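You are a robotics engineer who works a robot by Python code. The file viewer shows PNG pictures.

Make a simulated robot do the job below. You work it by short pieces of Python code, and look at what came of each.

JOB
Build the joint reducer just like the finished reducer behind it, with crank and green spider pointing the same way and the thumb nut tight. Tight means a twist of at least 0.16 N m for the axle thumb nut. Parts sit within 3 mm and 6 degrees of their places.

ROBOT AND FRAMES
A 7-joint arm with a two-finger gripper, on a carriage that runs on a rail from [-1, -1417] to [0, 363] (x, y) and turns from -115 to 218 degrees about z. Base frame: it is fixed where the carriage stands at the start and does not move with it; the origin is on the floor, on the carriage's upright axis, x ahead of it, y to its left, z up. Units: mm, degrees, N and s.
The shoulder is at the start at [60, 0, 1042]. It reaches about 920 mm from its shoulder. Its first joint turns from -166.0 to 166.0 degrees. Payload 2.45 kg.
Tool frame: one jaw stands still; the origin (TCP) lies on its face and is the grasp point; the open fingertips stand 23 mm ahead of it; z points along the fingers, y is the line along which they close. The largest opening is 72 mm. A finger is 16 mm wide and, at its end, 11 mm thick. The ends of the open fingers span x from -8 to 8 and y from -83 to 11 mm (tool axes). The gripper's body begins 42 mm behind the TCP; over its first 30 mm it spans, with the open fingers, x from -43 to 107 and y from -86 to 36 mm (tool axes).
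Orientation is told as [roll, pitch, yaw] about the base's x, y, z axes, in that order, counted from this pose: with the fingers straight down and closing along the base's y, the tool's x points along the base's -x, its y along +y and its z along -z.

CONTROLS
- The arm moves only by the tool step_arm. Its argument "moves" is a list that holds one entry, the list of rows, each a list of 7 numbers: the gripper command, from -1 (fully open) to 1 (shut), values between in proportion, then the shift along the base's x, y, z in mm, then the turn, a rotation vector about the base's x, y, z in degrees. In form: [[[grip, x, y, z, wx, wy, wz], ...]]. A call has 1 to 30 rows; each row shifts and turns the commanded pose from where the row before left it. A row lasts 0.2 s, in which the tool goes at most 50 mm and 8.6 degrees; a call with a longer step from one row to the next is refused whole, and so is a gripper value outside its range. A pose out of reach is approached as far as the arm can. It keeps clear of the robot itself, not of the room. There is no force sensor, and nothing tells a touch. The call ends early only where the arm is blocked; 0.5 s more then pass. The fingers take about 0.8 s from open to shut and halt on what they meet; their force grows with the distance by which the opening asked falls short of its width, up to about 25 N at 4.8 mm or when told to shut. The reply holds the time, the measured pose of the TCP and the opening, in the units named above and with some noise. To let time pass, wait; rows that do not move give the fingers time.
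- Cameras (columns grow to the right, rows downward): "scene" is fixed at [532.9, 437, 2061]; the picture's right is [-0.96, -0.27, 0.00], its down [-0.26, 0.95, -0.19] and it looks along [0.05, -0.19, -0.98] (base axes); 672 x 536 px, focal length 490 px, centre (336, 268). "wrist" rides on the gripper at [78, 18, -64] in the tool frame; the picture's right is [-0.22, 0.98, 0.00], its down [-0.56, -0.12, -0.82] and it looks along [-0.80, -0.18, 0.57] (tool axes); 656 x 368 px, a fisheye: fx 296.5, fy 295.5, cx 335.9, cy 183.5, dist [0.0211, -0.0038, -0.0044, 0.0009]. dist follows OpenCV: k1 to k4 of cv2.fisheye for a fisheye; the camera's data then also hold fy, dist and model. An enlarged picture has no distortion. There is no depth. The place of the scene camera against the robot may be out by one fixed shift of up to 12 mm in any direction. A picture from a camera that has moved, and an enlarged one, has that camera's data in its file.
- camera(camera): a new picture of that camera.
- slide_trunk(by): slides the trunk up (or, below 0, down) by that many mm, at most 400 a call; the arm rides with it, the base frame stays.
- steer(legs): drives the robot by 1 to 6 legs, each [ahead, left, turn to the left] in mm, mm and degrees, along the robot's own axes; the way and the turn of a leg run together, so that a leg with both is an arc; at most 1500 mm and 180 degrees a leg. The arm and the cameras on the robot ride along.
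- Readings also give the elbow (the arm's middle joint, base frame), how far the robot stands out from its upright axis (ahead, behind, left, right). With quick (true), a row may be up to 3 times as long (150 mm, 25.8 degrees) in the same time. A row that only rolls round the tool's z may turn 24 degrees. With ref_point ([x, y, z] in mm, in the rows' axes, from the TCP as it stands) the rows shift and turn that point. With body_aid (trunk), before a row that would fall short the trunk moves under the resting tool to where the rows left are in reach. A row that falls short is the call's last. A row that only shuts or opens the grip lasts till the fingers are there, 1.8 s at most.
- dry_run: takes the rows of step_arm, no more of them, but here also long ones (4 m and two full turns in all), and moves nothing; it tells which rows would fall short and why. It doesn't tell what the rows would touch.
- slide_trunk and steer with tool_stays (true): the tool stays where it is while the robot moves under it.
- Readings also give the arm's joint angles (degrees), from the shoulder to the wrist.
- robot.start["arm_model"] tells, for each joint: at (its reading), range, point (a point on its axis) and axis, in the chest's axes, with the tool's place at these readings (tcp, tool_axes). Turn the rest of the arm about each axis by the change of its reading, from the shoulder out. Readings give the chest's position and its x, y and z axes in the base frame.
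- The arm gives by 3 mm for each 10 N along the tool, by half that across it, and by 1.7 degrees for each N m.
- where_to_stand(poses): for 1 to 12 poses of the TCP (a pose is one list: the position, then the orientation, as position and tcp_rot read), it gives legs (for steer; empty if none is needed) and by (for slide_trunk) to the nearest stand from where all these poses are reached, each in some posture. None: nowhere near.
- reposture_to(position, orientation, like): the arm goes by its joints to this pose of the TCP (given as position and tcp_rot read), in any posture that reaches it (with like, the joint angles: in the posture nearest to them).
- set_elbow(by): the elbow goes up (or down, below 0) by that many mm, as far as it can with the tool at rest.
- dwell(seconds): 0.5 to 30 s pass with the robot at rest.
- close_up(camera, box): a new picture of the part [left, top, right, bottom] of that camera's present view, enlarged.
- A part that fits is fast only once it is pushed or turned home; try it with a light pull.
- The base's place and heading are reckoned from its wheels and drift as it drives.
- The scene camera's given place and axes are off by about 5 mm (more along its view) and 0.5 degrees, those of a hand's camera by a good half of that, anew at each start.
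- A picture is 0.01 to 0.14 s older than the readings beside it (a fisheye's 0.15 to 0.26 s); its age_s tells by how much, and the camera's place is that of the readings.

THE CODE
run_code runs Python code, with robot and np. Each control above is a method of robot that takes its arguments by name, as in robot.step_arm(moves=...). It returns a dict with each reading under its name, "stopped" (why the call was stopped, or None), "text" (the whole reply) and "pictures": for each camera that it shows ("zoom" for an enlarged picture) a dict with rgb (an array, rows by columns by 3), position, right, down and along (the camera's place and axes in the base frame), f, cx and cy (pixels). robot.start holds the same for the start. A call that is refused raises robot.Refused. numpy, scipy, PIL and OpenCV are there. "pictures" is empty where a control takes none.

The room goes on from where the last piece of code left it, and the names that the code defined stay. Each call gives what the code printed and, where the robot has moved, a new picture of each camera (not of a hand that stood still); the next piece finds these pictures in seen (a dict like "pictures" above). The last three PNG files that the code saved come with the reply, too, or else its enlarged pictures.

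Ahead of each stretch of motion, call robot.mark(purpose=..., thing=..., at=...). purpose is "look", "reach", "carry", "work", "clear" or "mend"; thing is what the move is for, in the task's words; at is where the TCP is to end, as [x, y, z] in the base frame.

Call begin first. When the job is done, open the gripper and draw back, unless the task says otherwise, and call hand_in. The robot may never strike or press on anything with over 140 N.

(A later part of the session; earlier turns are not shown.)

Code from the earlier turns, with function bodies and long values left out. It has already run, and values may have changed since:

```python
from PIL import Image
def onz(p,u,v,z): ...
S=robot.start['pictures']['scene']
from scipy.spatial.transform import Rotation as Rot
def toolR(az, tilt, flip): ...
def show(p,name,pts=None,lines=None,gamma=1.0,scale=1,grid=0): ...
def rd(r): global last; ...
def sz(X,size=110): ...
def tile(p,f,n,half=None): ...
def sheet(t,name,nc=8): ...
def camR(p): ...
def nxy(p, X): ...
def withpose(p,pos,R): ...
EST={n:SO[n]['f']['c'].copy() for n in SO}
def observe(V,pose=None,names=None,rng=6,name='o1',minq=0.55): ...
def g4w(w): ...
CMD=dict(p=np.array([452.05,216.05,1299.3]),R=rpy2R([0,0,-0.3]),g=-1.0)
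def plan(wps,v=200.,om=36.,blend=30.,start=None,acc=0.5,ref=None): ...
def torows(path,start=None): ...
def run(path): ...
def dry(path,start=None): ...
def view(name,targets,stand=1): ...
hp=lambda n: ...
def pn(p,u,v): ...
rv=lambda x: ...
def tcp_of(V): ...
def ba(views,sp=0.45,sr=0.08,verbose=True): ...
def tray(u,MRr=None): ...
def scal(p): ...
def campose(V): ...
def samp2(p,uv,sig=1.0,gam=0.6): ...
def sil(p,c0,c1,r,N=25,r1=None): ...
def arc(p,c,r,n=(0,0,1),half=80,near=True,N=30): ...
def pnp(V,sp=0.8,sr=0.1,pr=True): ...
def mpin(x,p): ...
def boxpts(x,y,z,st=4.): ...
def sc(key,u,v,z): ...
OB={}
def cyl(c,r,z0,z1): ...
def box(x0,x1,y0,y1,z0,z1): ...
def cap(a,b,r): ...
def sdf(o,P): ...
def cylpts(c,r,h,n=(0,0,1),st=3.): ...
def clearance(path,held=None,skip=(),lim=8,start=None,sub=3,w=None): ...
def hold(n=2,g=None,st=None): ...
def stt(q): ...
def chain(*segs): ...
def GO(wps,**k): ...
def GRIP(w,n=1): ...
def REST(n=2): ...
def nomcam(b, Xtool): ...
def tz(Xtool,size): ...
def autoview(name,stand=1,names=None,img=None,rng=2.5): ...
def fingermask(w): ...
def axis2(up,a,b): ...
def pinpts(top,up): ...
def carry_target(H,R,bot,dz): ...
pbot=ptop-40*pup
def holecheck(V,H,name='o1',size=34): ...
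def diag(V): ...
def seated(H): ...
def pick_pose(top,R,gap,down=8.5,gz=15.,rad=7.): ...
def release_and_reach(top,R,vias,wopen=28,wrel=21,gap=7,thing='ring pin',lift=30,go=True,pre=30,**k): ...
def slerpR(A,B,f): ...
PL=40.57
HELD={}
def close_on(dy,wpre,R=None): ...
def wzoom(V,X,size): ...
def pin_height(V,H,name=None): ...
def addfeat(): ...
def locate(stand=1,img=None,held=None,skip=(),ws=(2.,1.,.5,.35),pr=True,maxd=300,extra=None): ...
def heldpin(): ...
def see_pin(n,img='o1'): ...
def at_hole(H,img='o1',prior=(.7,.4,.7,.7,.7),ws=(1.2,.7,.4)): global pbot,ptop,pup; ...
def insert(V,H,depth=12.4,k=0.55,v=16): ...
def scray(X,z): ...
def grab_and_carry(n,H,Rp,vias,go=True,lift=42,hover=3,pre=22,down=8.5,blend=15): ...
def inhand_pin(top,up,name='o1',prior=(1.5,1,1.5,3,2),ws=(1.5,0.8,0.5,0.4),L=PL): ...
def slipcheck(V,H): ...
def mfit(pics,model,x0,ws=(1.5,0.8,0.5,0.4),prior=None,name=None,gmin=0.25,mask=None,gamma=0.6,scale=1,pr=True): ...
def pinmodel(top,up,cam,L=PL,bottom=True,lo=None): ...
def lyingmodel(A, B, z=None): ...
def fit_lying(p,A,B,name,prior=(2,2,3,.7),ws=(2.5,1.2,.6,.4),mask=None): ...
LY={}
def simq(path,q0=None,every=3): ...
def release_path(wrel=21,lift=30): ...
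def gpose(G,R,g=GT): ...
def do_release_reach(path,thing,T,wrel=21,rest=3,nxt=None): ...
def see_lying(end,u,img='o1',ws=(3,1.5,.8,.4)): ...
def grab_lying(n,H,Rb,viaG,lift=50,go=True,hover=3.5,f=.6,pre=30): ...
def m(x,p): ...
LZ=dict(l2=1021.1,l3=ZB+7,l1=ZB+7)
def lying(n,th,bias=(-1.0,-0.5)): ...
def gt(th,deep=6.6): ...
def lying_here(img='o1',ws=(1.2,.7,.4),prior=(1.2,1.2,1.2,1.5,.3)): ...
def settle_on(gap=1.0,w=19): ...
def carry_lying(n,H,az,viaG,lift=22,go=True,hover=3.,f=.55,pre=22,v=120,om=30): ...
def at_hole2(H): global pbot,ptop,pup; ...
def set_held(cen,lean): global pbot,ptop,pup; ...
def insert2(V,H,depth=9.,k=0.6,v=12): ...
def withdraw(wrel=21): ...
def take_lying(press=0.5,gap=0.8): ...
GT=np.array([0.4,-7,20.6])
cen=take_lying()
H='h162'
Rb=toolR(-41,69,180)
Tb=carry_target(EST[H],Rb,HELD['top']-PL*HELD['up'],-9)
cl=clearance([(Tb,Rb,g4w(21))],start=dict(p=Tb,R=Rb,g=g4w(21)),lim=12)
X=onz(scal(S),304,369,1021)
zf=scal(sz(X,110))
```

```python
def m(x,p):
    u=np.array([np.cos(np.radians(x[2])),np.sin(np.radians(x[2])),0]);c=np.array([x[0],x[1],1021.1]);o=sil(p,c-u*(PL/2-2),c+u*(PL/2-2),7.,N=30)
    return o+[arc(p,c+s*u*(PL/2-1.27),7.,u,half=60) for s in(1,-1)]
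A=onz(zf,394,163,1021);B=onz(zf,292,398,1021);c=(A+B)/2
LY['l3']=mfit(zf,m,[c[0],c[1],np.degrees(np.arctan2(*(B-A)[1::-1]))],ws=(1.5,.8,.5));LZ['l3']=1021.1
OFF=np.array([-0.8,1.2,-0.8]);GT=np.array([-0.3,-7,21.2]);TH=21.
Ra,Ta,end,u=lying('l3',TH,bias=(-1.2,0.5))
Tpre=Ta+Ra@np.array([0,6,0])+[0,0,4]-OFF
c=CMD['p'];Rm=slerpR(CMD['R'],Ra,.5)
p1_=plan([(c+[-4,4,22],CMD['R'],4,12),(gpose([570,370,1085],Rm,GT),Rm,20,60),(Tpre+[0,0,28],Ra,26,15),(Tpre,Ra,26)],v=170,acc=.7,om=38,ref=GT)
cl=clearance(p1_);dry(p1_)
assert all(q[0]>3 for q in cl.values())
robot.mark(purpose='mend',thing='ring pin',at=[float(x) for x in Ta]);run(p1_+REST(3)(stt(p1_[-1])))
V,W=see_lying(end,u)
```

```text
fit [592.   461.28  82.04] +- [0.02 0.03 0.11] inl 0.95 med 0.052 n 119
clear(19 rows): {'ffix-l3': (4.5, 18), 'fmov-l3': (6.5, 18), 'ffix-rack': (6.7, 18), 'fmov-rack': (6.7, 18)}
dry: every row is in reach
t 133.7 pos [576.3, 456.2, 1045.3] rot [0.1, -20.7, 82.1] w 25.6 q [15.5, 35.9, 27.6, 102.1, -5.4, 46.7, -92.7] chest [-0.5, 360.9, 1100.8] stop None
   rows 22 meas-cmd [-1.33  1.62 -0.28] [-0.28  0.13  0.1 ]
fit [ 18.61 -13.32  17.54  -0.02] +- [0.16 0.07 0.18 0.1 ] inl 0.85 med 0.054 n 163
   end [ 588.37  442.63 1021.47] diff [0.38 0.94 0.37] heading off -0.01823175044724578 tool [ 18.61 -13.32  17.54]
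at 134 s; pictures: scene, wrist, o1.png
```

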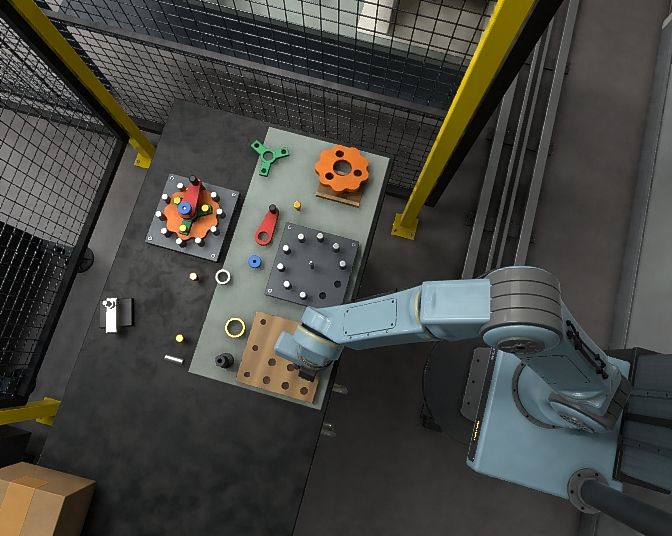

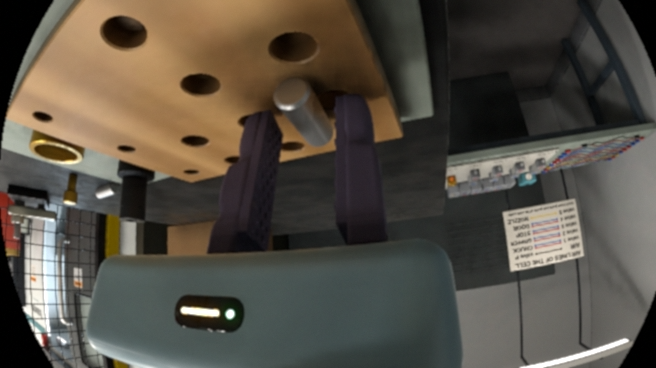

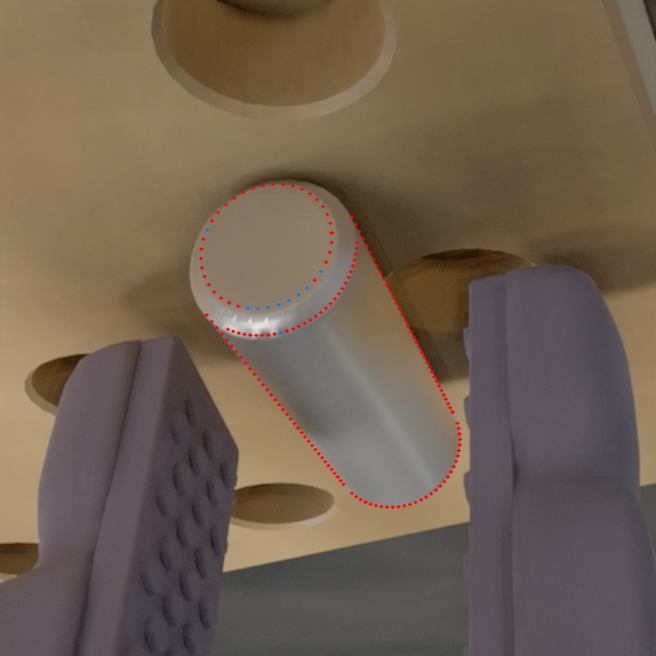

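```python
GT=np.array([-0.2,-7,21.0])
cen=take_lying(press=0.0)
za=tz([5,-7,20],44)
def hold_test(lift=10):
    run(chain(GO([(CMD['p']+[0,0,lift],CMD['R'])],v=40,acc=.4),REST(2)))
    zb=tz([5,-7,20],44);c1=lying_here(img=None)
    rd(robot.dwell(seconds=0.6));zc=tz([5,-7,20],44);c2=lying_here(img='o1',ws=(.8,.4))
    d=lambda a,b:np.clip(128+3*(b['rgb'].astype(int)-a['rgb']),0,255).astype(np.uint8)
    Image.fromarray(np.hstack([d(za,zb),d(zb,zc)])).save('o2.png');return c2
cen=hold_test()
```

```text
shift [ 5.7  0.7 -3.4]
t 135.7 pos [583.7, 456.5, 1042.6] rot [0.1, -20.7, 82.1] w 13.0 q [15.0, 36.8, 27.3, 101.0, -5.8, 46.8, -92.6] chest [-0.4, 360.9, 1100.8] stop None
   rows 7 meas-cmd [0.37 1.22 0.42] [-0.28  0.13  0.1 ]
fit [-0.52 -6.82 20.75  0.02 -0.17] +- [0.17 0.09 0.22 0.17 0.15] inl 0.83 med 0.037 n 147
   centre [-0.52 -6.82 20.75] wanted [-0.2 -7.  21. ] lean 20.9 up [ 0.93  0.   -0.36]
t 137.0 pos [583.0, 456.8, 1051.7] rot [0.0, -20.7, 82.1] w 13.0 q [15.2, 35.9, 27.5, 100.6, -6.1, 48.3, -92.7] chest [-0.5, 360.9, 1100.8] stop None
   rows 6 meas-cmd [-0.33  1.52 -0.48] [-0.3   0.04  0.06]
fit [-0.56 -6.85 20.8   0.04 -0.06] +- [0.15 0.08 0.19 0.15 0.14] inl 0.85 med 0.026 n 147
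   centre [-0.56 -6.85 20.8 ] wanted [-0.2 -7.  21. ] lean 20.9 up [ 0.93  0.   -0.36]
t 137.6 pos [583.0, 456.8, 1051.7] rot [0.1, -20.7, 82.1] w 13.0 q [15.2, 35.9, 27.5, 100.6, -6.1, 48.3, -92.7] chest [-0.4, 360.9, 1100.8] stop None
fit [-0.54 -6.85 20.78  0.01 -0.02] +- [0.16 0.08 0.2  0.15 0.13] inl 0.84 med 0.028 n 146
   centre [-0.54 -6.85 20.78] wanted [-0.2 -7.  21. ] lean 20.9 up [ 0.93  0.   -0.36]
at 138 s; pictures: scene, wrist, o1.png, o2.png
```

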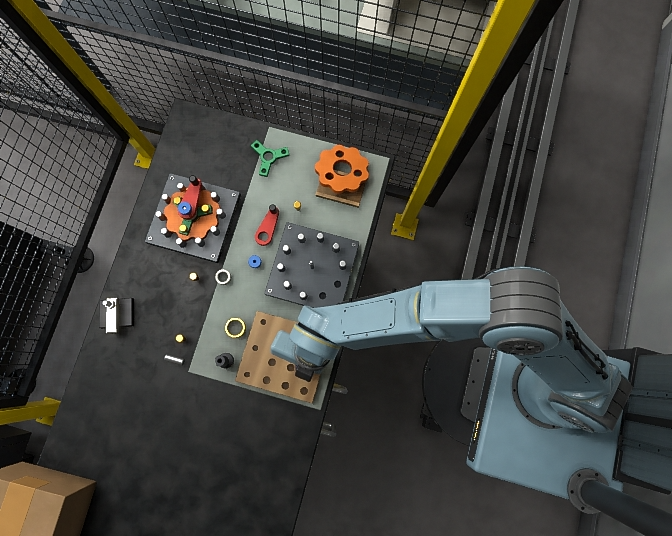

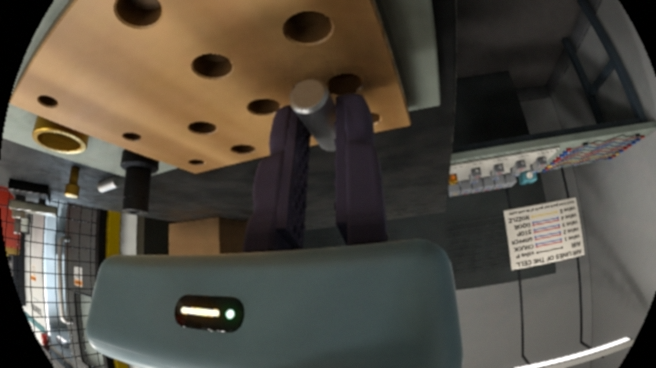

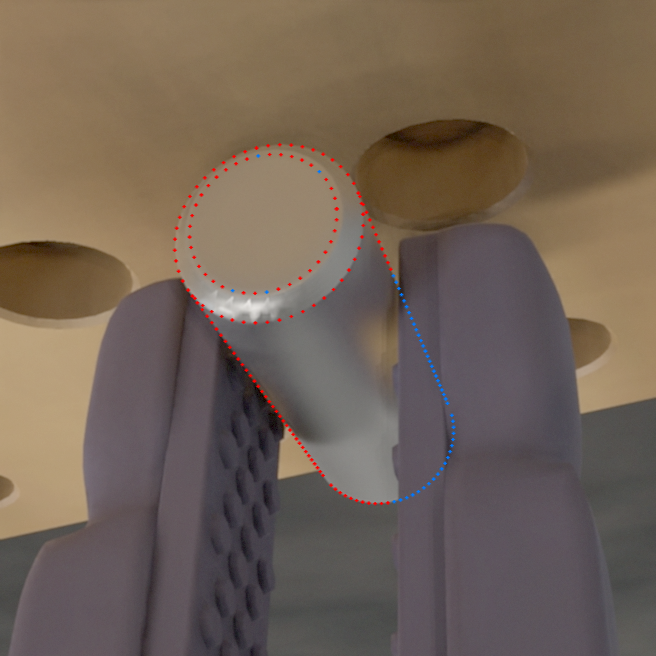

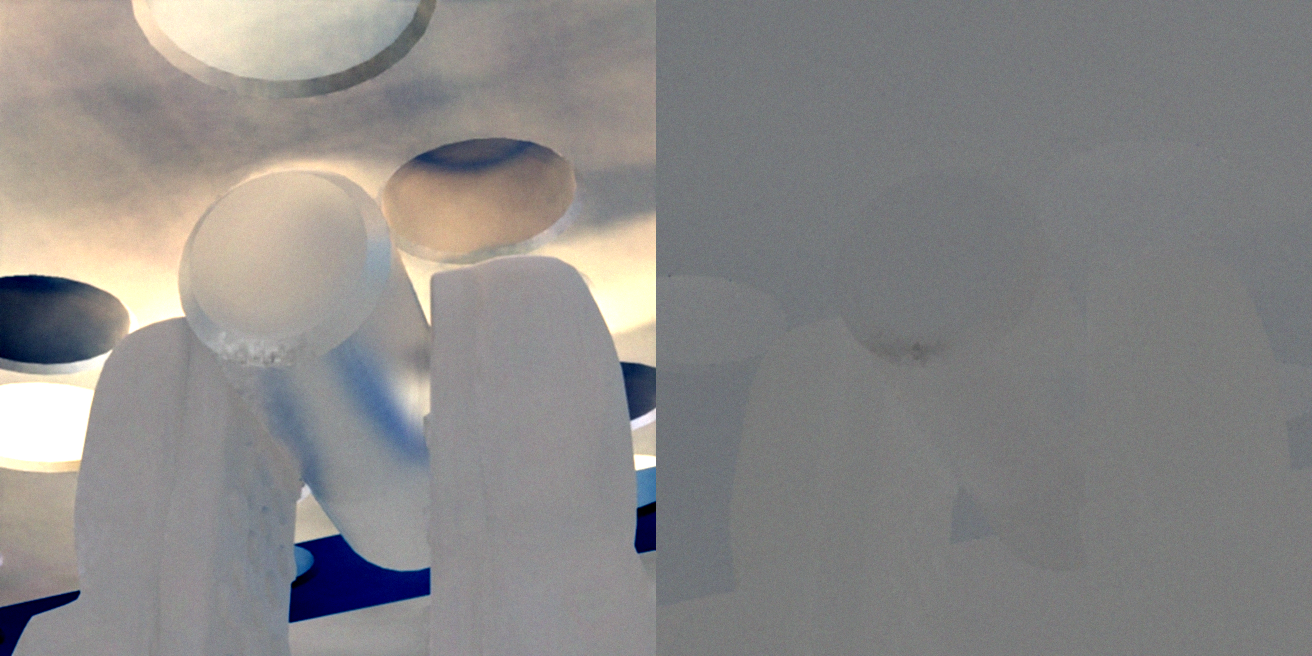

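```python
OFF=np.array([-2.0,0.0,-0.7]);H='h162'
def upright(az):
    Rb=toolR(az,90-TH,180);w=Rb@HELD['up'];return Rot.from_rotvec(np.cross(w,[0,0,1.])).as_matrix()@Rb
Rb=upright(-41);T=carry_target(EST[H],Rb,HELD['top']-PL*HELD['up'],3)-OFF;R=CMD['R'];Rm=slerpR(R,Rb,.5)
b1=plan([(gpose([588,452,1048],slerpR(R,Rb,.06),GT),slerpR(R,Rb,.06),None,14),(gpose([582,375,1062],Rm,GT),Rm)],v=65,acc=.8,om=25,ref=GT);b1+=REST(2)(stt(b1[-1]))
cl=clearance(b1,held=pinpts(HELD['top'],HELD['up']),w=13.4,skip=('l3',));dry(b1)
assert all(q[0]>4 for q in cl.values())
OB.pop('l3');robot.mark(purpose='carry',thing='ring pin',at=[float(x) for x in T-[0,0,11]]);run(b1)
assert last['width']>10
cen=lying_here(ws=(1.5,.8,.4),prior=(1,.4,1,.5,2))
```

```text
clear(17 rows): {}
dry: every row is in reach
t 141.1 pos [567.6, 379.7, 1078.4] rot [-12.8, 23.6, 105.7] w 13.0 q [-8.8, 25.1, 1.6, 111.7, -52.3, 40.0, -75.2] chest [-0.5, 361.0, 1100.8] stop None
   rows 17 meas-cmd [-1.31  0.66 -0.99] [-0.18  0.22  0.35]
fit [-0.72 -6.94 21.08  0.04 -0.09] +- [0.15 0.07 0.19 0.14 0.16] inl 0.80 med 0.022 n 150
   centre [-0.72 -6.94 21.08] wanted [-0.2 -7.  21. ] lean 21.0 up [ 0.93  0.   -0.36]
at 141 s; pictures: scene, wrist, o1.png
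```

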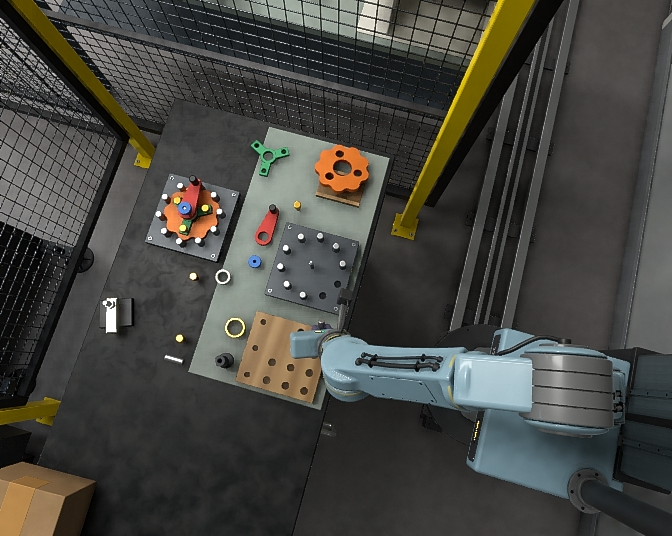

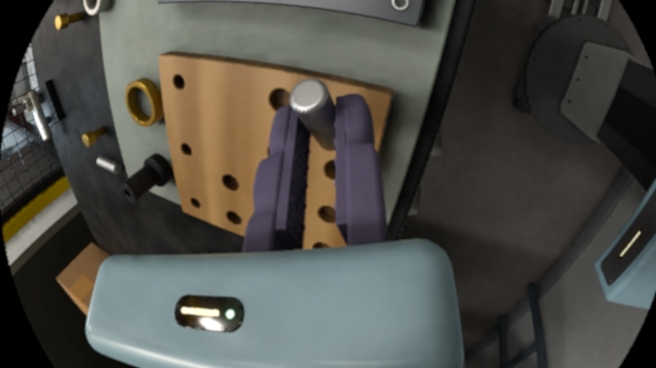

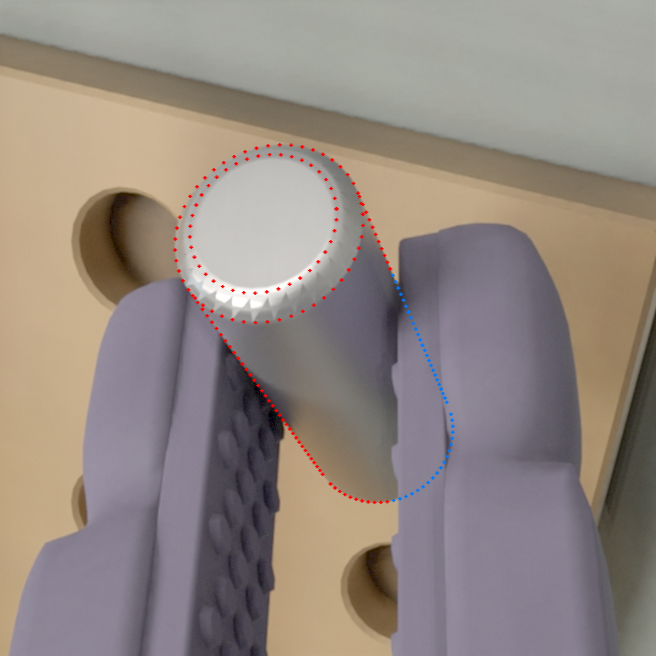

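```python
G0=(np.array([-0.65,-6.88,20.95]),21.0);set_held(*G0)
Rb=upright(-41);T=carry_target(EST[H],Rb,pbot,3)-OFF
b2=plan([(T+[0,0,16],Rb,None,10),(T,Rb)],v=65,acc=.8,om=25,ref=GT);b2+=REST(3)(stt(b2[-1]))
cl=clearance(b2,held=pinpts(HELD['top'],HELD['up']),w=13.4);dry(b2)
assert all(q[0]>3 for q in cl.values())
run(b2);V=at_hole2(H);set_held(*G0)
print('with earlier in-hand pose',V['p']+V['R']@pbot-EST[H])
```

```text
clear(19 rows): {'held-plate': (4.3, 18)}
dry: every row is in reach
t 145.0 pos [556.5, 280.4, 1050.1] rot [-0.8, 68.8, 138.4] w 13.0 q [-23.7, 35.0, -23.1, 133.0, -148.3, 58.2, -16.6] chest [-0.4, 360.9, 1100.8] stop None
   rows 19 meas-cmd [-0.36  0.67  0.04] [0.22 0.07 0.15]
fit [-0.72 -6.92 21.12  0.24  0.18] +- [0.15 0.07 0.17 0.15 0.18] inl 0.85 med 0.030 n 149
   centre [-0.72 -6.92 21.12] wanted [-0.2 -7.  21. ] lean 20.8 up [ 0.93  0.   -0.36]
fit [-0.34 -0.48 -0.02] +- [0.03 0.02 0.03] inl 0.91 med 0.072 n 386
    ['h18', 'h54', 'h90', 'h198', 'h234', 's0', 's2', 'q0', 'q1', 'axle'] true-cmd [-1.74 -0.44 -0.88] read-true [1.23 0.83 0.76]
pin bottom - hole [ 0.39 -0.26  2.66] lean [ 0.02 -0.47 57.3 ] | by cmd [0.14 0.05 2.87]
with earlier in-hand pose [ 0.25 -0.31  2.79]
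at 145 s; pictures: scene, wrist, o1.png, o2.png
```

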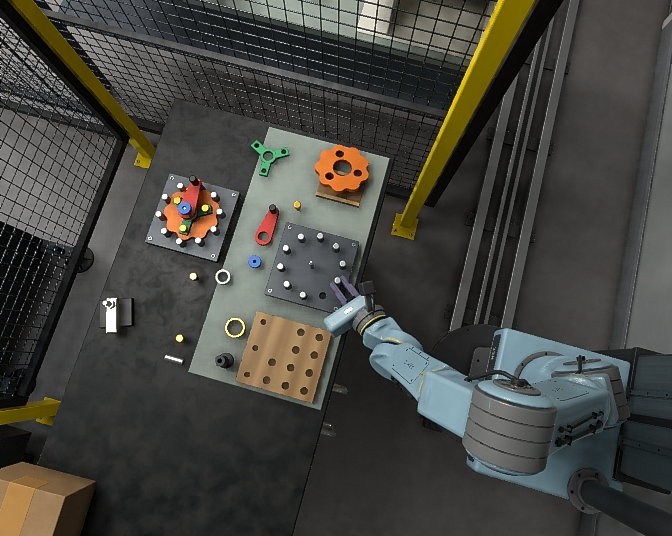

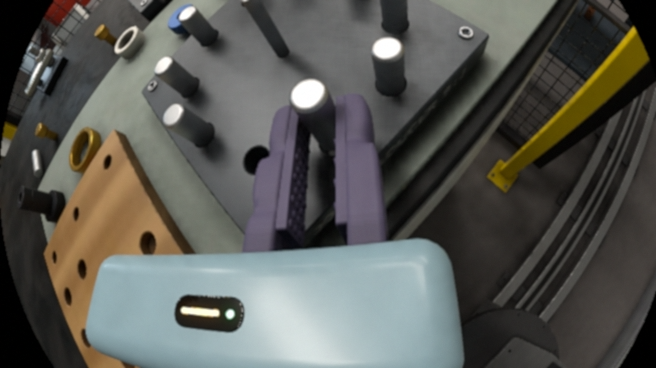

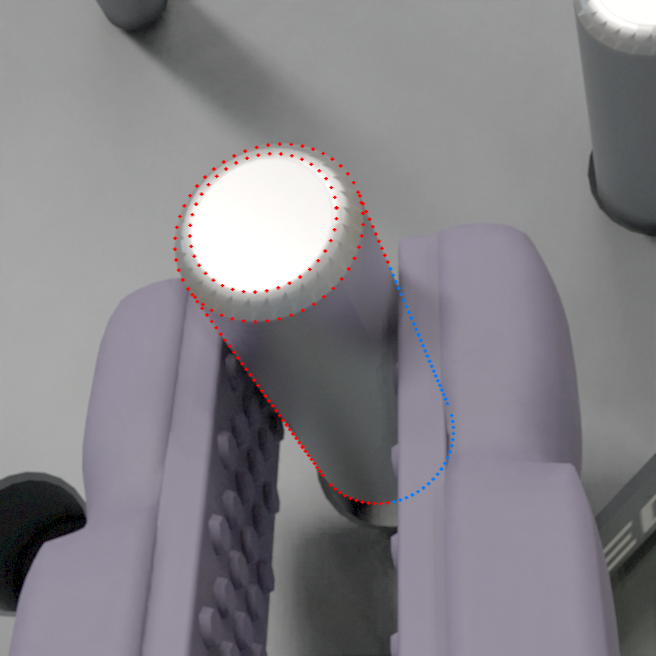

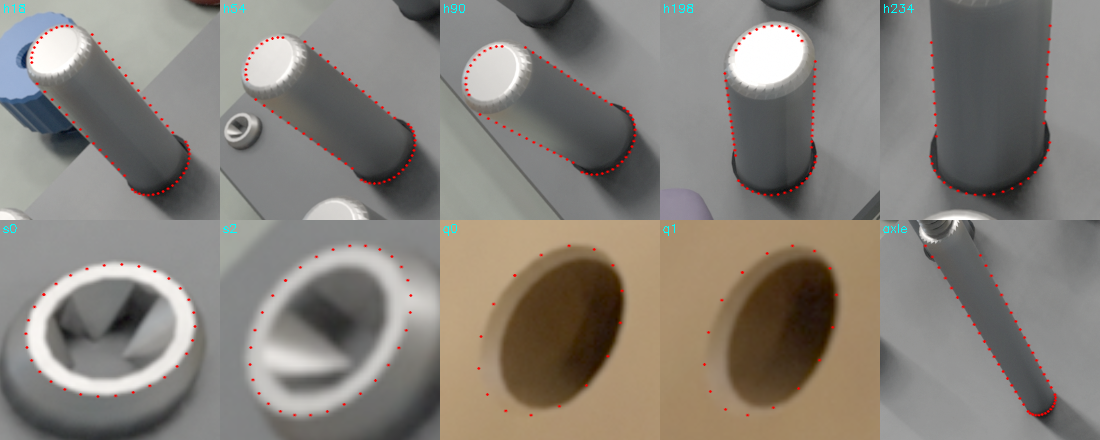

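```python
V=insert2(V,H,depth=8.5)
seated('h162')
TH=32.;GT=np.array([1.2,-7,21.4]);OFF=np.array([-0.6,0.3,-0.8])
Ra,Ta,end,u=lying('l1',TH,bias=(-1.5,-0.5))
Tpre=Ta+Ra@np.array([0,6,0])+[0,0,4]-OFF
st0=dict(CMD,g=g4w(21));R_=CMD['R']
print(np.degrees(Rot.from_matrix(Ra@R_.T).as_rotvec()))
Rm=slerpR(R_,Ra,.25);Rm2=slerpR(R_,Ra,.8)
p1_=plan(withdraw()+[(gpose([610,360,1095],Rm,GT),Rm,25,50),(gpose([790,500,1100],Rm2,GT),Rm2,25,50),(Tpre+[0,0,50],Ra,26,22),(Tpre,Ra,26)],start=st0,v=170,acc=.7,om=38,ref=GT)
cl=clearance(p1_,start=st0);simq(p1_);dry(p1_)
```

```text
lateral [-0.15  0.18  0.  ]
clear(9 rows): {'ffix-plate': (4.9, 6), 'fmov-plate': (5.0, 6)}
t 146.9 pos [555.3, 279.1, 1037.1] rot [-0.7, 68.9, 138.6] w 13.0 q [-23.3, 36.8, -22.6, 133.0, -149.4, 59.5, -15.2] chest [-0.5, 360.9, 1100.8] stop None
   rows 9 meas-cmd [-1.41 -0.82 -1.59] [0.13 0.02 0.25]
fit [-0.01 -0.09  0.12] +- [0.03 0.02 0.04] inl 0.83 med 0.082 n 356
    ['h18', 'h54', 'h90', 'h126', 'h198', 's0', 's2', 'q0', 'q1', 'axle'] true-cmd [-1.75 -0.3  -1.26] read-true [0.58 0.18 0.1 ]
slip [0.01 0.04 0.2 ] [0.24 0.22] pin top - hole [ 0.24 -0.21 31.58]
[114.33 -42.99 -94.36]
clear(26 rows): {'ffix-inh162': (-0.8, 0), 'ffix-l1': (5.2, 25), 'fmov-l1': (5.8, 25), 'ffix-plate': (6.1, 0), 'fmov-plate': (6.2, 0), 'fmov-inh162': (6.5, 1), 'ffix-table': (6.8, 25), 'fmov-table': (6.8, 25)}
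[[   0  -23   36  -23  133 -149   59  -16    0]
 [   3  -27   30  -20  129 -129   53  -22    0]
 [   6  -26   29  -13  116  -99   51  -29    0]
 [   9  -22   33   -6  101  -79   54  -32    0]
 [  12  -18   38   -1   85  -64   59  -30    0]
 [  15  -15   45    3   69  -54   63  -24    0]
 [  18  -13   53    6   52  -46   65  -14    0]
 [  21  -12   63    9   36  -39   64   -1    0]
 [  24  -11   68   10   34  -36   56    8    0]
 [  25  -11   68   10   35  -36   55    8    0]]
dry: every row is in reach
at 147 s; pictures: scene, wrist, o1.png
```

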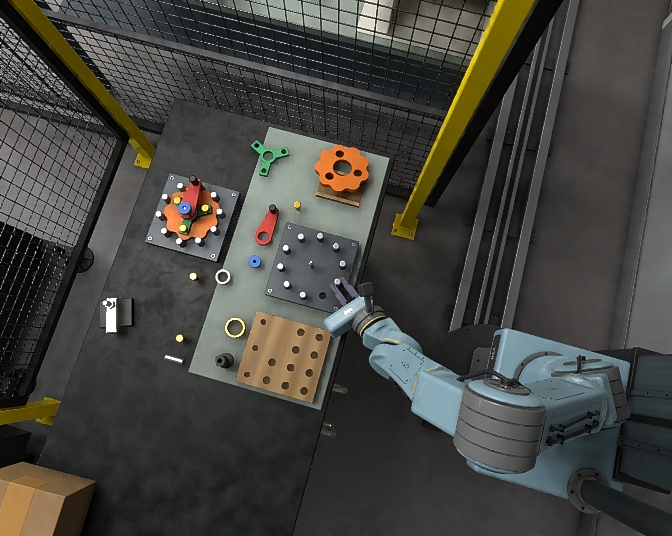

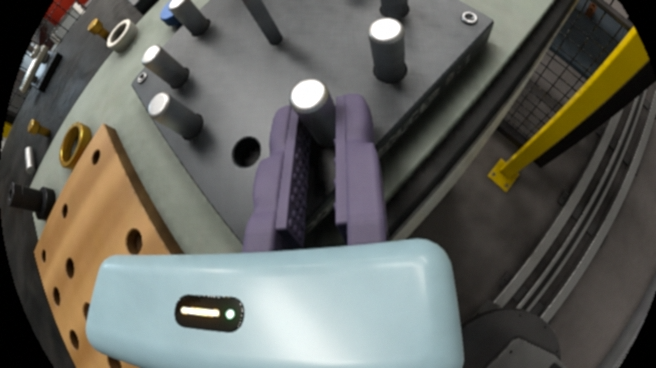

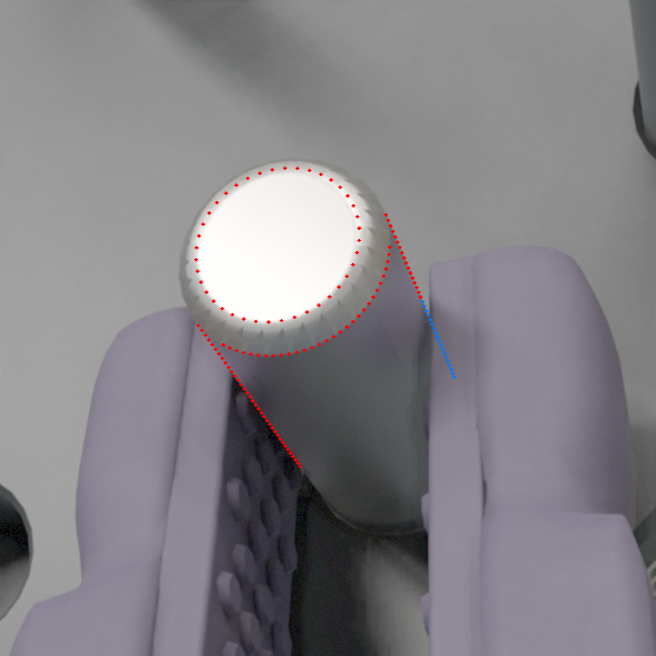

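```python
do_release_reach(p1_,'ring pin',Ta)
V,W=see_lying(end,u)
```

```text
t 147.5 pos [555.6, 278.9, 1037.2] rot [-0.6, 68.9, 138.6] w 20.7 q [-23.4, 36.8, -22.6, 132.9, -149.1, 59.3, -15.4] chest [-0.6, 360.8, 1100.8] stop None
   rows 1 meas-cmd [-1.11 -1.02 -1.49] [0.1  0.05 0.16]
t 153.4 pos [852.0, 528.7, 1025.3] rot [-0.1, -32.1, -0.5] w 25.6 q [-12.6, 68.5, 4.9, 34.5, -30.4, 54.3, 6.7] chest [-0.4, 360.9, 1100.4] stop None
   rows 29 meas-cmd [0.28 0.62 0.32] [-0.09 -0.1  -0.2 ]
fit [ 20.8  -12.59  12.38  -0.01] +- [0.16 0.08 0.19 0.11] inl 0.91 med 0.046 n 165
   end [ 839.96  515.37 1002.41] diff [-1.11 -0.07  1.01] heading off -0.011893057964882778 tool [ 20.8  -12.59  12.38]
at 153 s; pictures: scene, wrist, o1.png
```

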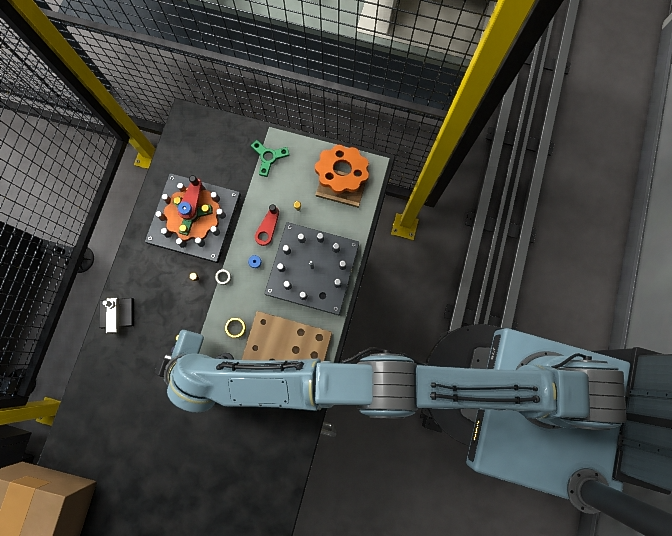

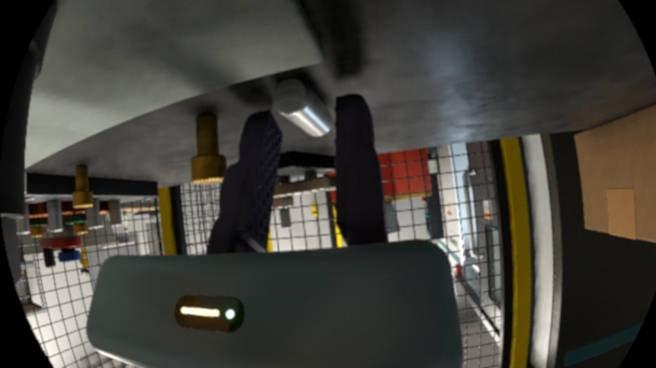

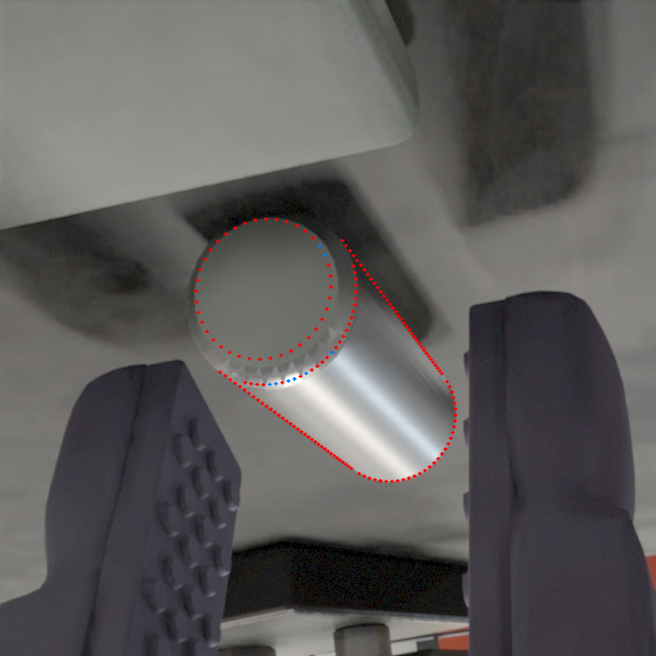

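```python
GT=np.array([1.0,-7,21.2])
cen=take_lying(press=0.0)
za=tz([5,-7,20],44)
cen=hold_test()
```

```text
shift [-1.21 -4.75 -3.05]
t 155.4 pos [850.3, 524.9, 1021.2] rot [-0.1, -32.1, -0.5] w 12.9 q [-12.2, 67.9, 5.0, 36.4, -30.1, 52.7, 7.3] chest [-0.5, 360.9, 1100.4] stop None
   rows 7 meas-cmd [-0.21  1.57 -0.74] [-0.09 -0.1  -0.2 ]
fit [ 0.6  -6.78 21.29 -0.22 -0.12] +- [0.17 0.1  0.21 0.21 0.16] inl 0.79 med 0.039 n 150
   centre [ 0.6  -6.78 21.29] wanted [ 1.  -7.  21.2] lean 32.2 up [ 0.85 -0.   -0.53]
t 156.7 pos [850.6, 524.6, 1030.4] rot [-0.1, -32.1, -0.4] w 12.9 q [-12.3, 67.5, 5.0, 35.6, -30.2, 54.1, 6.5] chest [-0.4, 360.9, 1100.4] stop None
   rows 6 meas-cmd [ 0.09  1.27 -1.54] [-0.09 -0.1  -0.1 ]
fit [ 0.43 -6.87 21.47  0.2  -0.09] +- [0.16 0.09 0.2  0.2  0.14] inl 0.82 med 0.030 n 150
   centre [ 0.43 -6.87 21.47] wanted [ 1.  -7.  21.2] lean 32.3 up [ 0.85 -0.   -0.53]
t 157.3 pos [850.6, 524.6, 1030.3] rot [-0.1, -32.1, -0.4] w 12.9 q [-12.3, 67.5, 5.0, 35.6, -30.2, 54.1, 6.5] chest [-0.4, 360.9, 1100.4] stop None
fit [ 0.36 -6.94 21.64  0.06 -0.05] +- [0.16 0.09 0.2  0.19 0.14] inl 0.87 med 0.029 n 150
   centre [ 0.36 -6.94 21.64] wanted [ 1.  -7.  21.2] lean 32.4 up [ 0.84  0.   -0.54]
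at 157 s; pictures: scene, wrist, o1.png, o2.png
```

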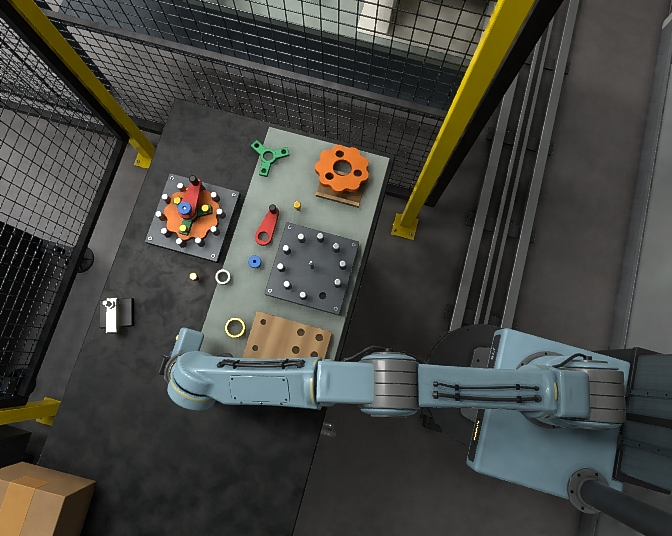

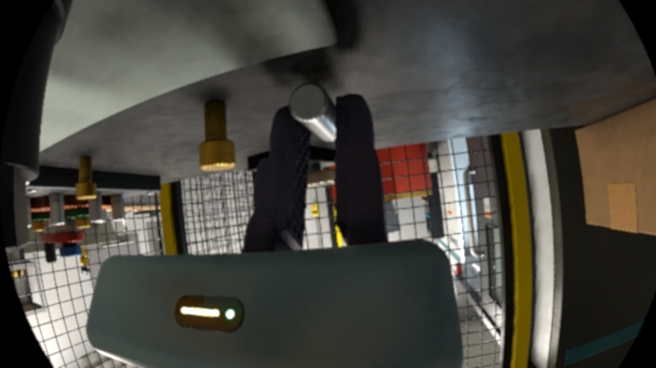

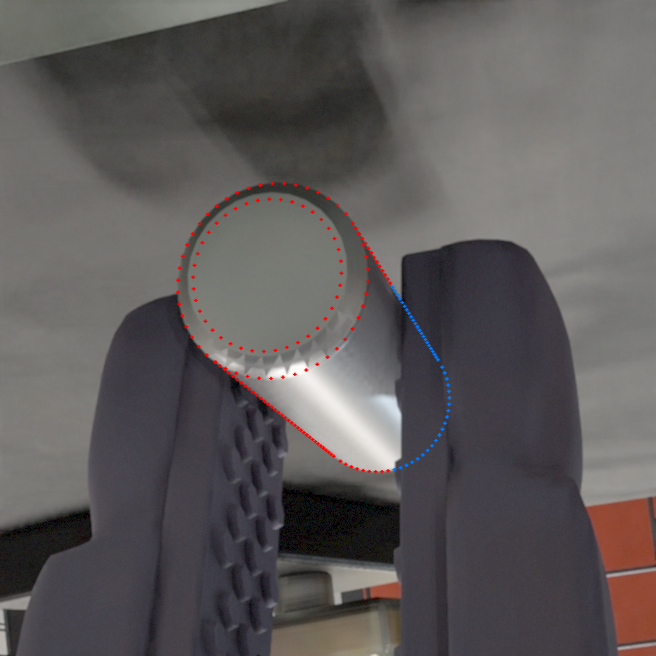

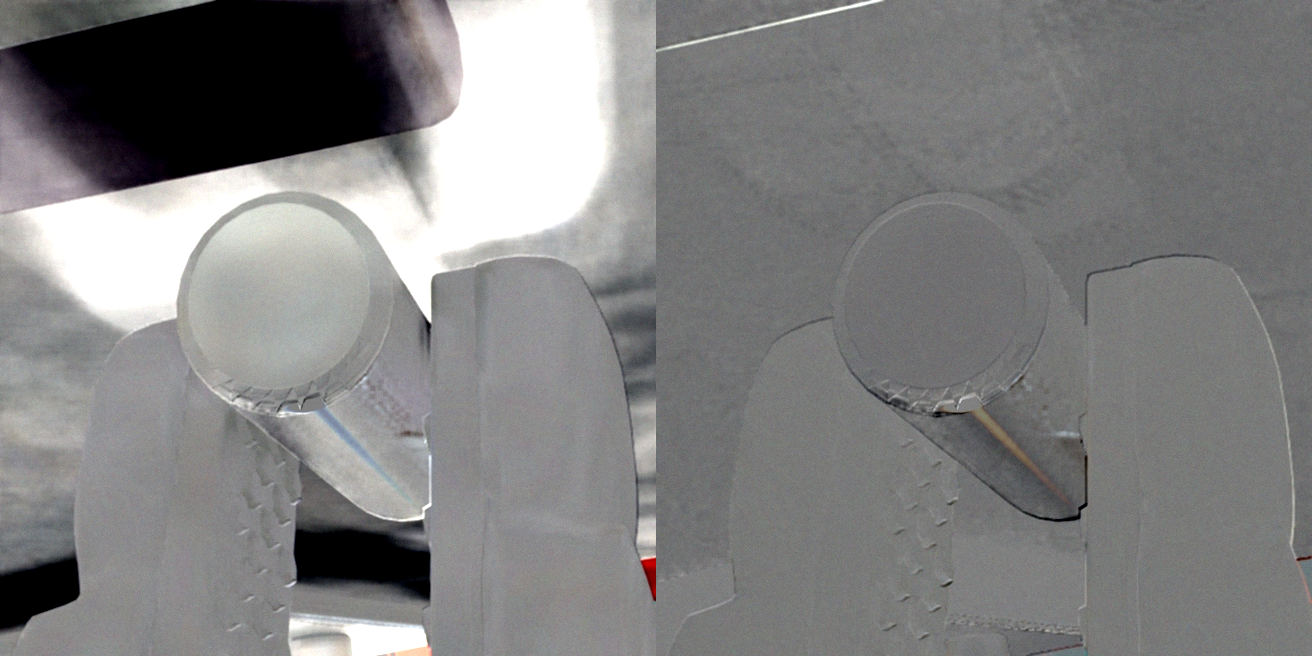

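```python
BOX=[255.,60.,385.,190.]
def fixz(): return robot.close_up(camera='wrist',box=BOX)['pictures']['zoom']
dimg=lambda a,b:np.clip(128+3*(b['rgb'].astype(int)-a['rgb']),0,255).astype(np.uint8)
za=fixz();rd(robot.dwell(seconds=1.5));zb=fixz()
Image.fromarray(np.hstack([dimg(za,zb),(255*(zb['rgb']/255.)**.5).astype(np.uint8)])).save('o2.png')
print(za['cx'],za['cy'],zb['cx'],zb['cy'])
cen=lying_here(img=None,ws=(.8,.4))
```

```text
t 158.8 pos [850.6, 524.6, 1030.3] rot [-0.1, -32.1, -0.4] w 12.9 q [-12.3, 67.5, 5.0, 35.6, -30.2, 54.1, 6.5] chest [-0.4, 360.9, 1100.4] stop None
410.0 625.1 410.0 625.1
fit [ 0.43 -6.91 21.52  0.01 -0.03] +- [0.17 0.09 0.2  0.19 0.14] inl 0.83 med 0.032 n 149
   centre [ 0.43 -6.91 21.52] wanted [ 1.  -7.  21.2] lean 32.4 up [ 0.84  0.   -0.54]
at 159 s; pictures: scene, wrist, o2.png
```

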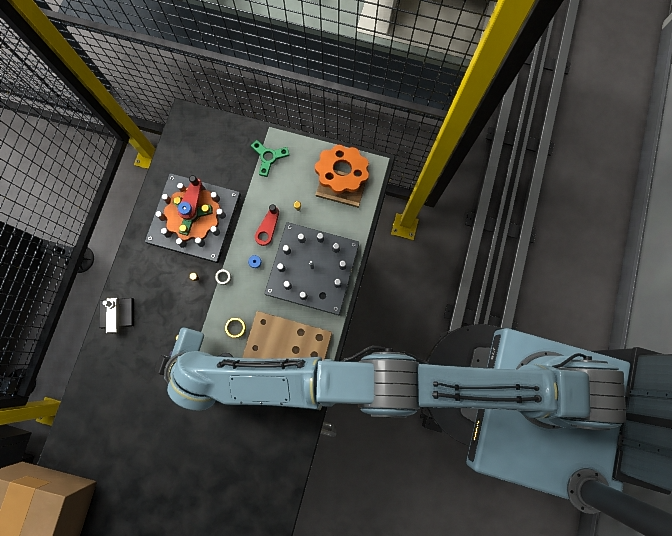

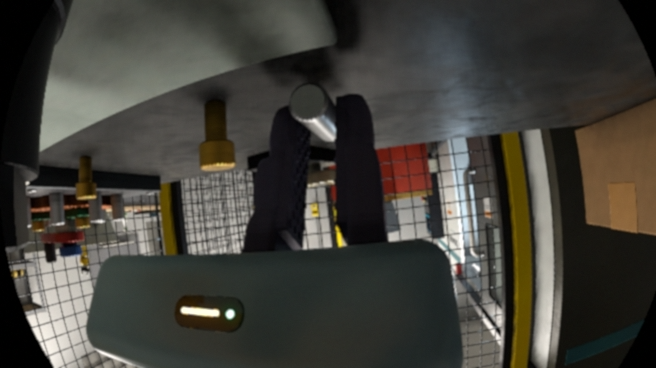

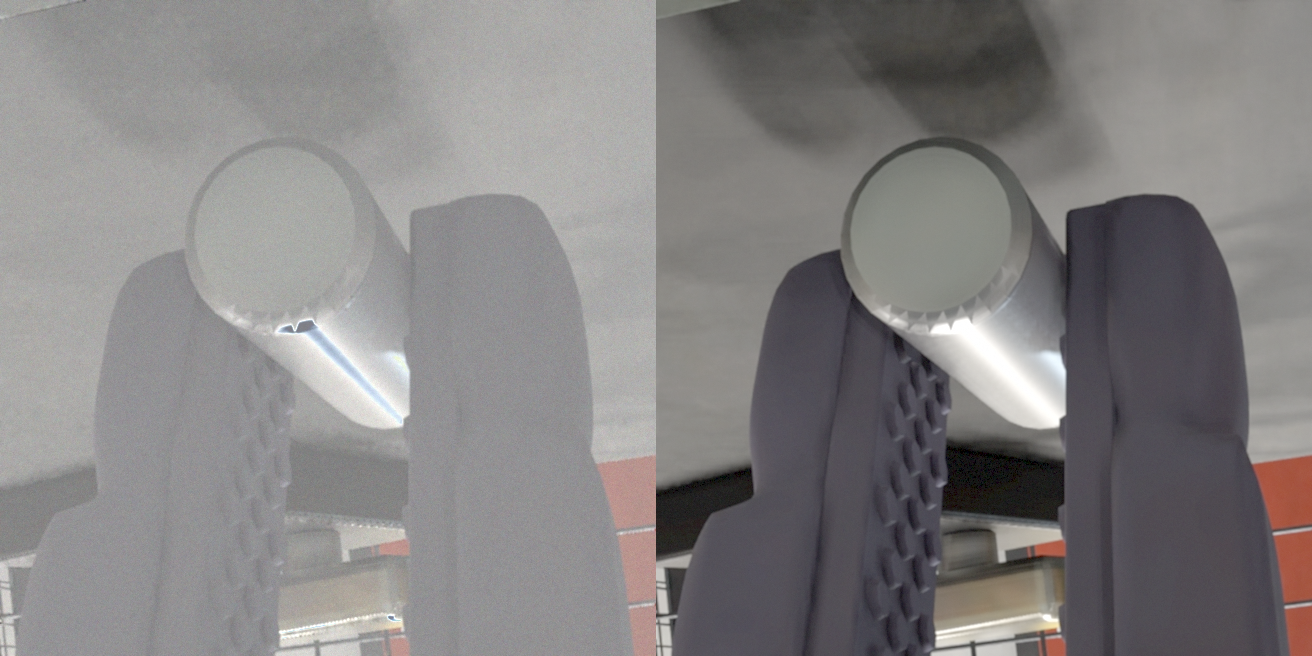

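```python
OFF=np.array([-1.8,-0.2,-0.9]);H='h126'
G0=(np.array([0.43,-6.9,21.5]),32.3);set_held(*G0)
Rb=upright(-52);T=carry_target(EST[H],Rb,pbot,3)-OFF;R=CMD['R']
def W_(G,f,b=40): 
    Q=slerpR(R,Rb,f);return (gpose(G,Q,GT),Q,None,b)
b1=plan([W_([858,522,1040],0.01,20),W_([790,552,1062],.2),W_([715,500,1062],.45)],v=65,acc=.8,om=25,ref=GT);b1+=REST(2)(stt(b1[-1]))
b2=plan([W_([625,360,1068],.85),(T+[0,0,16],Rb,None,10),(T,Rb)],start=stt(b1[-1]),v=65,acc=.8,om=25,ref=GT);b2+=REST(3)(stt(b2[-1]))
cl=clearance(b1+b2+[(T-[0,0,11.5],Rb,1.)],held=pinpts(HELD['top'],HELD['up']),w=13.4,skip=('l1',),lim=10);simq(b1+b2,every=5);dry(b1+b2)
assert all(q[0]>3 for k,q in cl.items() if k[1]!='plate')
OB.pop('l1');robot.mark(purpose='carry',thing='ring pin',at=[float(x) for x in T-[0,0,11]]);run(b1)
assert last['width']>10
cen=lying_here(ws=(1.5,.8,.4),prior=(1,.4,1,.5,2))
```

```text
clear(48 rows): {'held-plate': (-7.0, 47), 'ffix-plate': (4.7, 47), 'fmov-plate': (4.8, 47)}
[[   0  -12   67    5   36  -30   55    6    0]
 [   5  -14   63    4   39  -34   61   -3    0]
 [  10  -18   55    2   53  -41   66  -18    0]
 [  15  -20   48    1   68  -49   65  -31    0]
 [  20  -20   46    0   72  -51   65  -33    0]
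 [  25  -20   43   -1   80  -57   63  -40    0]
 [  30  -21   38   -5   94  -67   58  -48    0]
 [  35  -23   33  -11  107  -82   52  -51    0]
 [  40  -24   32  -17  119 -105   47  -46    0]
 [  45  -23   34  -17  120 -108   47  -43    0]
 [  46  -23   34  -17  120 -108   47  -43    0]]
dry: every row is in reach
t 163.1 pos [703.2, 512.7, 1076.9] rot [-29.0, 5.7, 52.6] w 12.9 q [-21.2, 46.0, -0.7, 72.1, -50.7, 64.4, -33.3] chest [-0.4, 360.9, 1100.4] stop None
   rows 21 meas-cmd [-0.31  0.77 -0.1 ] [ 0.07 -0.2  -0.16]
fit [ 0.64 -6.8  21.38  0.01 -0.04] +- [0.15 0.09 0.19 0.2  0.17] inl 0.87 med 0.031 n 149
   centre [ 0.64 -6.8  21.38] wanted [ 1.  -7.  21.2] lean 32.3 up [ 0.84 -0.   -0.53]
at 163 s; pictures: scene, wrist, o1.png
```

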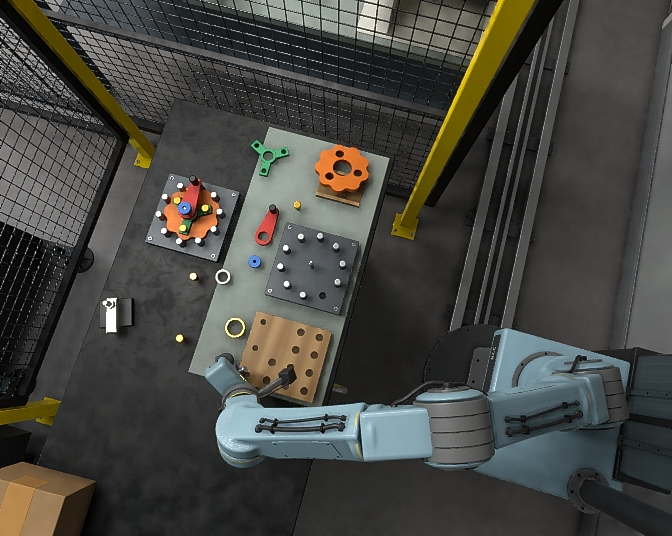

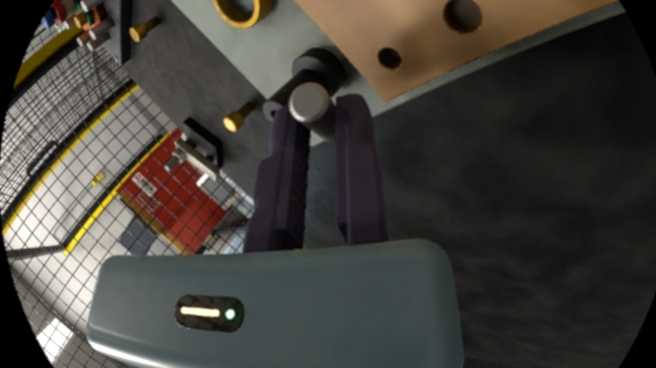

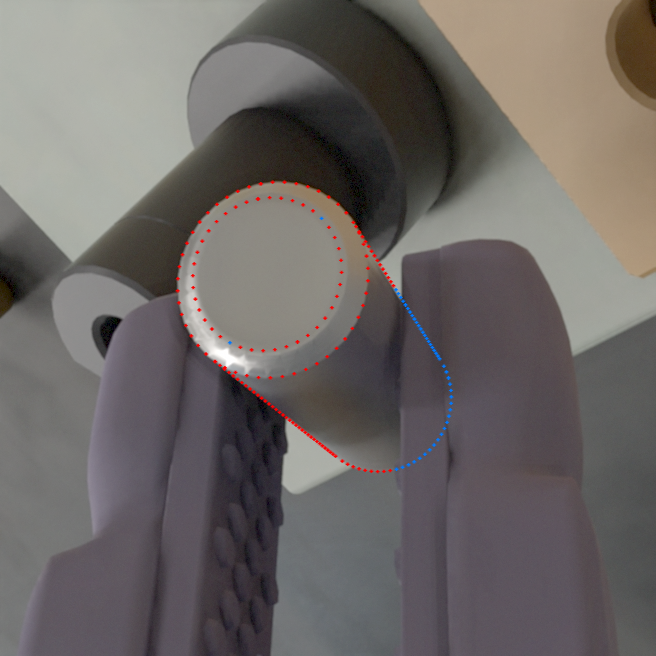

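```python
run(b2);V=at_hole2(H);set_held(np.array([0.5,-6.87,21.45]),32.3)
print('with earlier in-hand pose',V['p']+V['R']@pbot-EST[H])
```

```text
t 168.4 pos [582.6, 316.8, 1052.8] rot [-0.8, 57.5, 127.3] w 12.9 q [-24.2, 33.9, -17.8, 119.9, -108.0, 45.9, -42.4] chest [-0.4, 360.9, 1100.6] stop None
   rows 26 meas-cmd [-0.24  1.5  -0.47] [ 0.31 -0.08 -0.02]
fit [ 0.38 -6.86 21.6   0.07  0.2 ] +- [0.14 0.08 0.16 0.2  0.19] inl 0.91 med 0.034 n 149
   centre [ 0.38 -6.86 21.6 ] wanted [ 1.  -7.  21.2] lean 32.1 up [ 0.85 -0.   -0.53]
fit [ 0.87 -0.46  0.26] +- [0.03 0.02 0.04] inl 0.90 med 0.075 n 313
    ['h18', 'h54', 'h90', 'h162', 'h198', 's2', 'q0', 'q1', 'axle'] true-cmd [-0.42  0.24 -0.78] read-true [-0.06  1.67  0.5 ]
pin bottom - hole [1.44 0.59 3.  ] lean [-0.08 -0.44 57.3 ] | by cmd [-0.01 -0.    2.9 ]
with earlier in-hand pose [1.42 0.58 3.19]
at 168 s; pictures: scene, wrist, o1.png, o2.png
```

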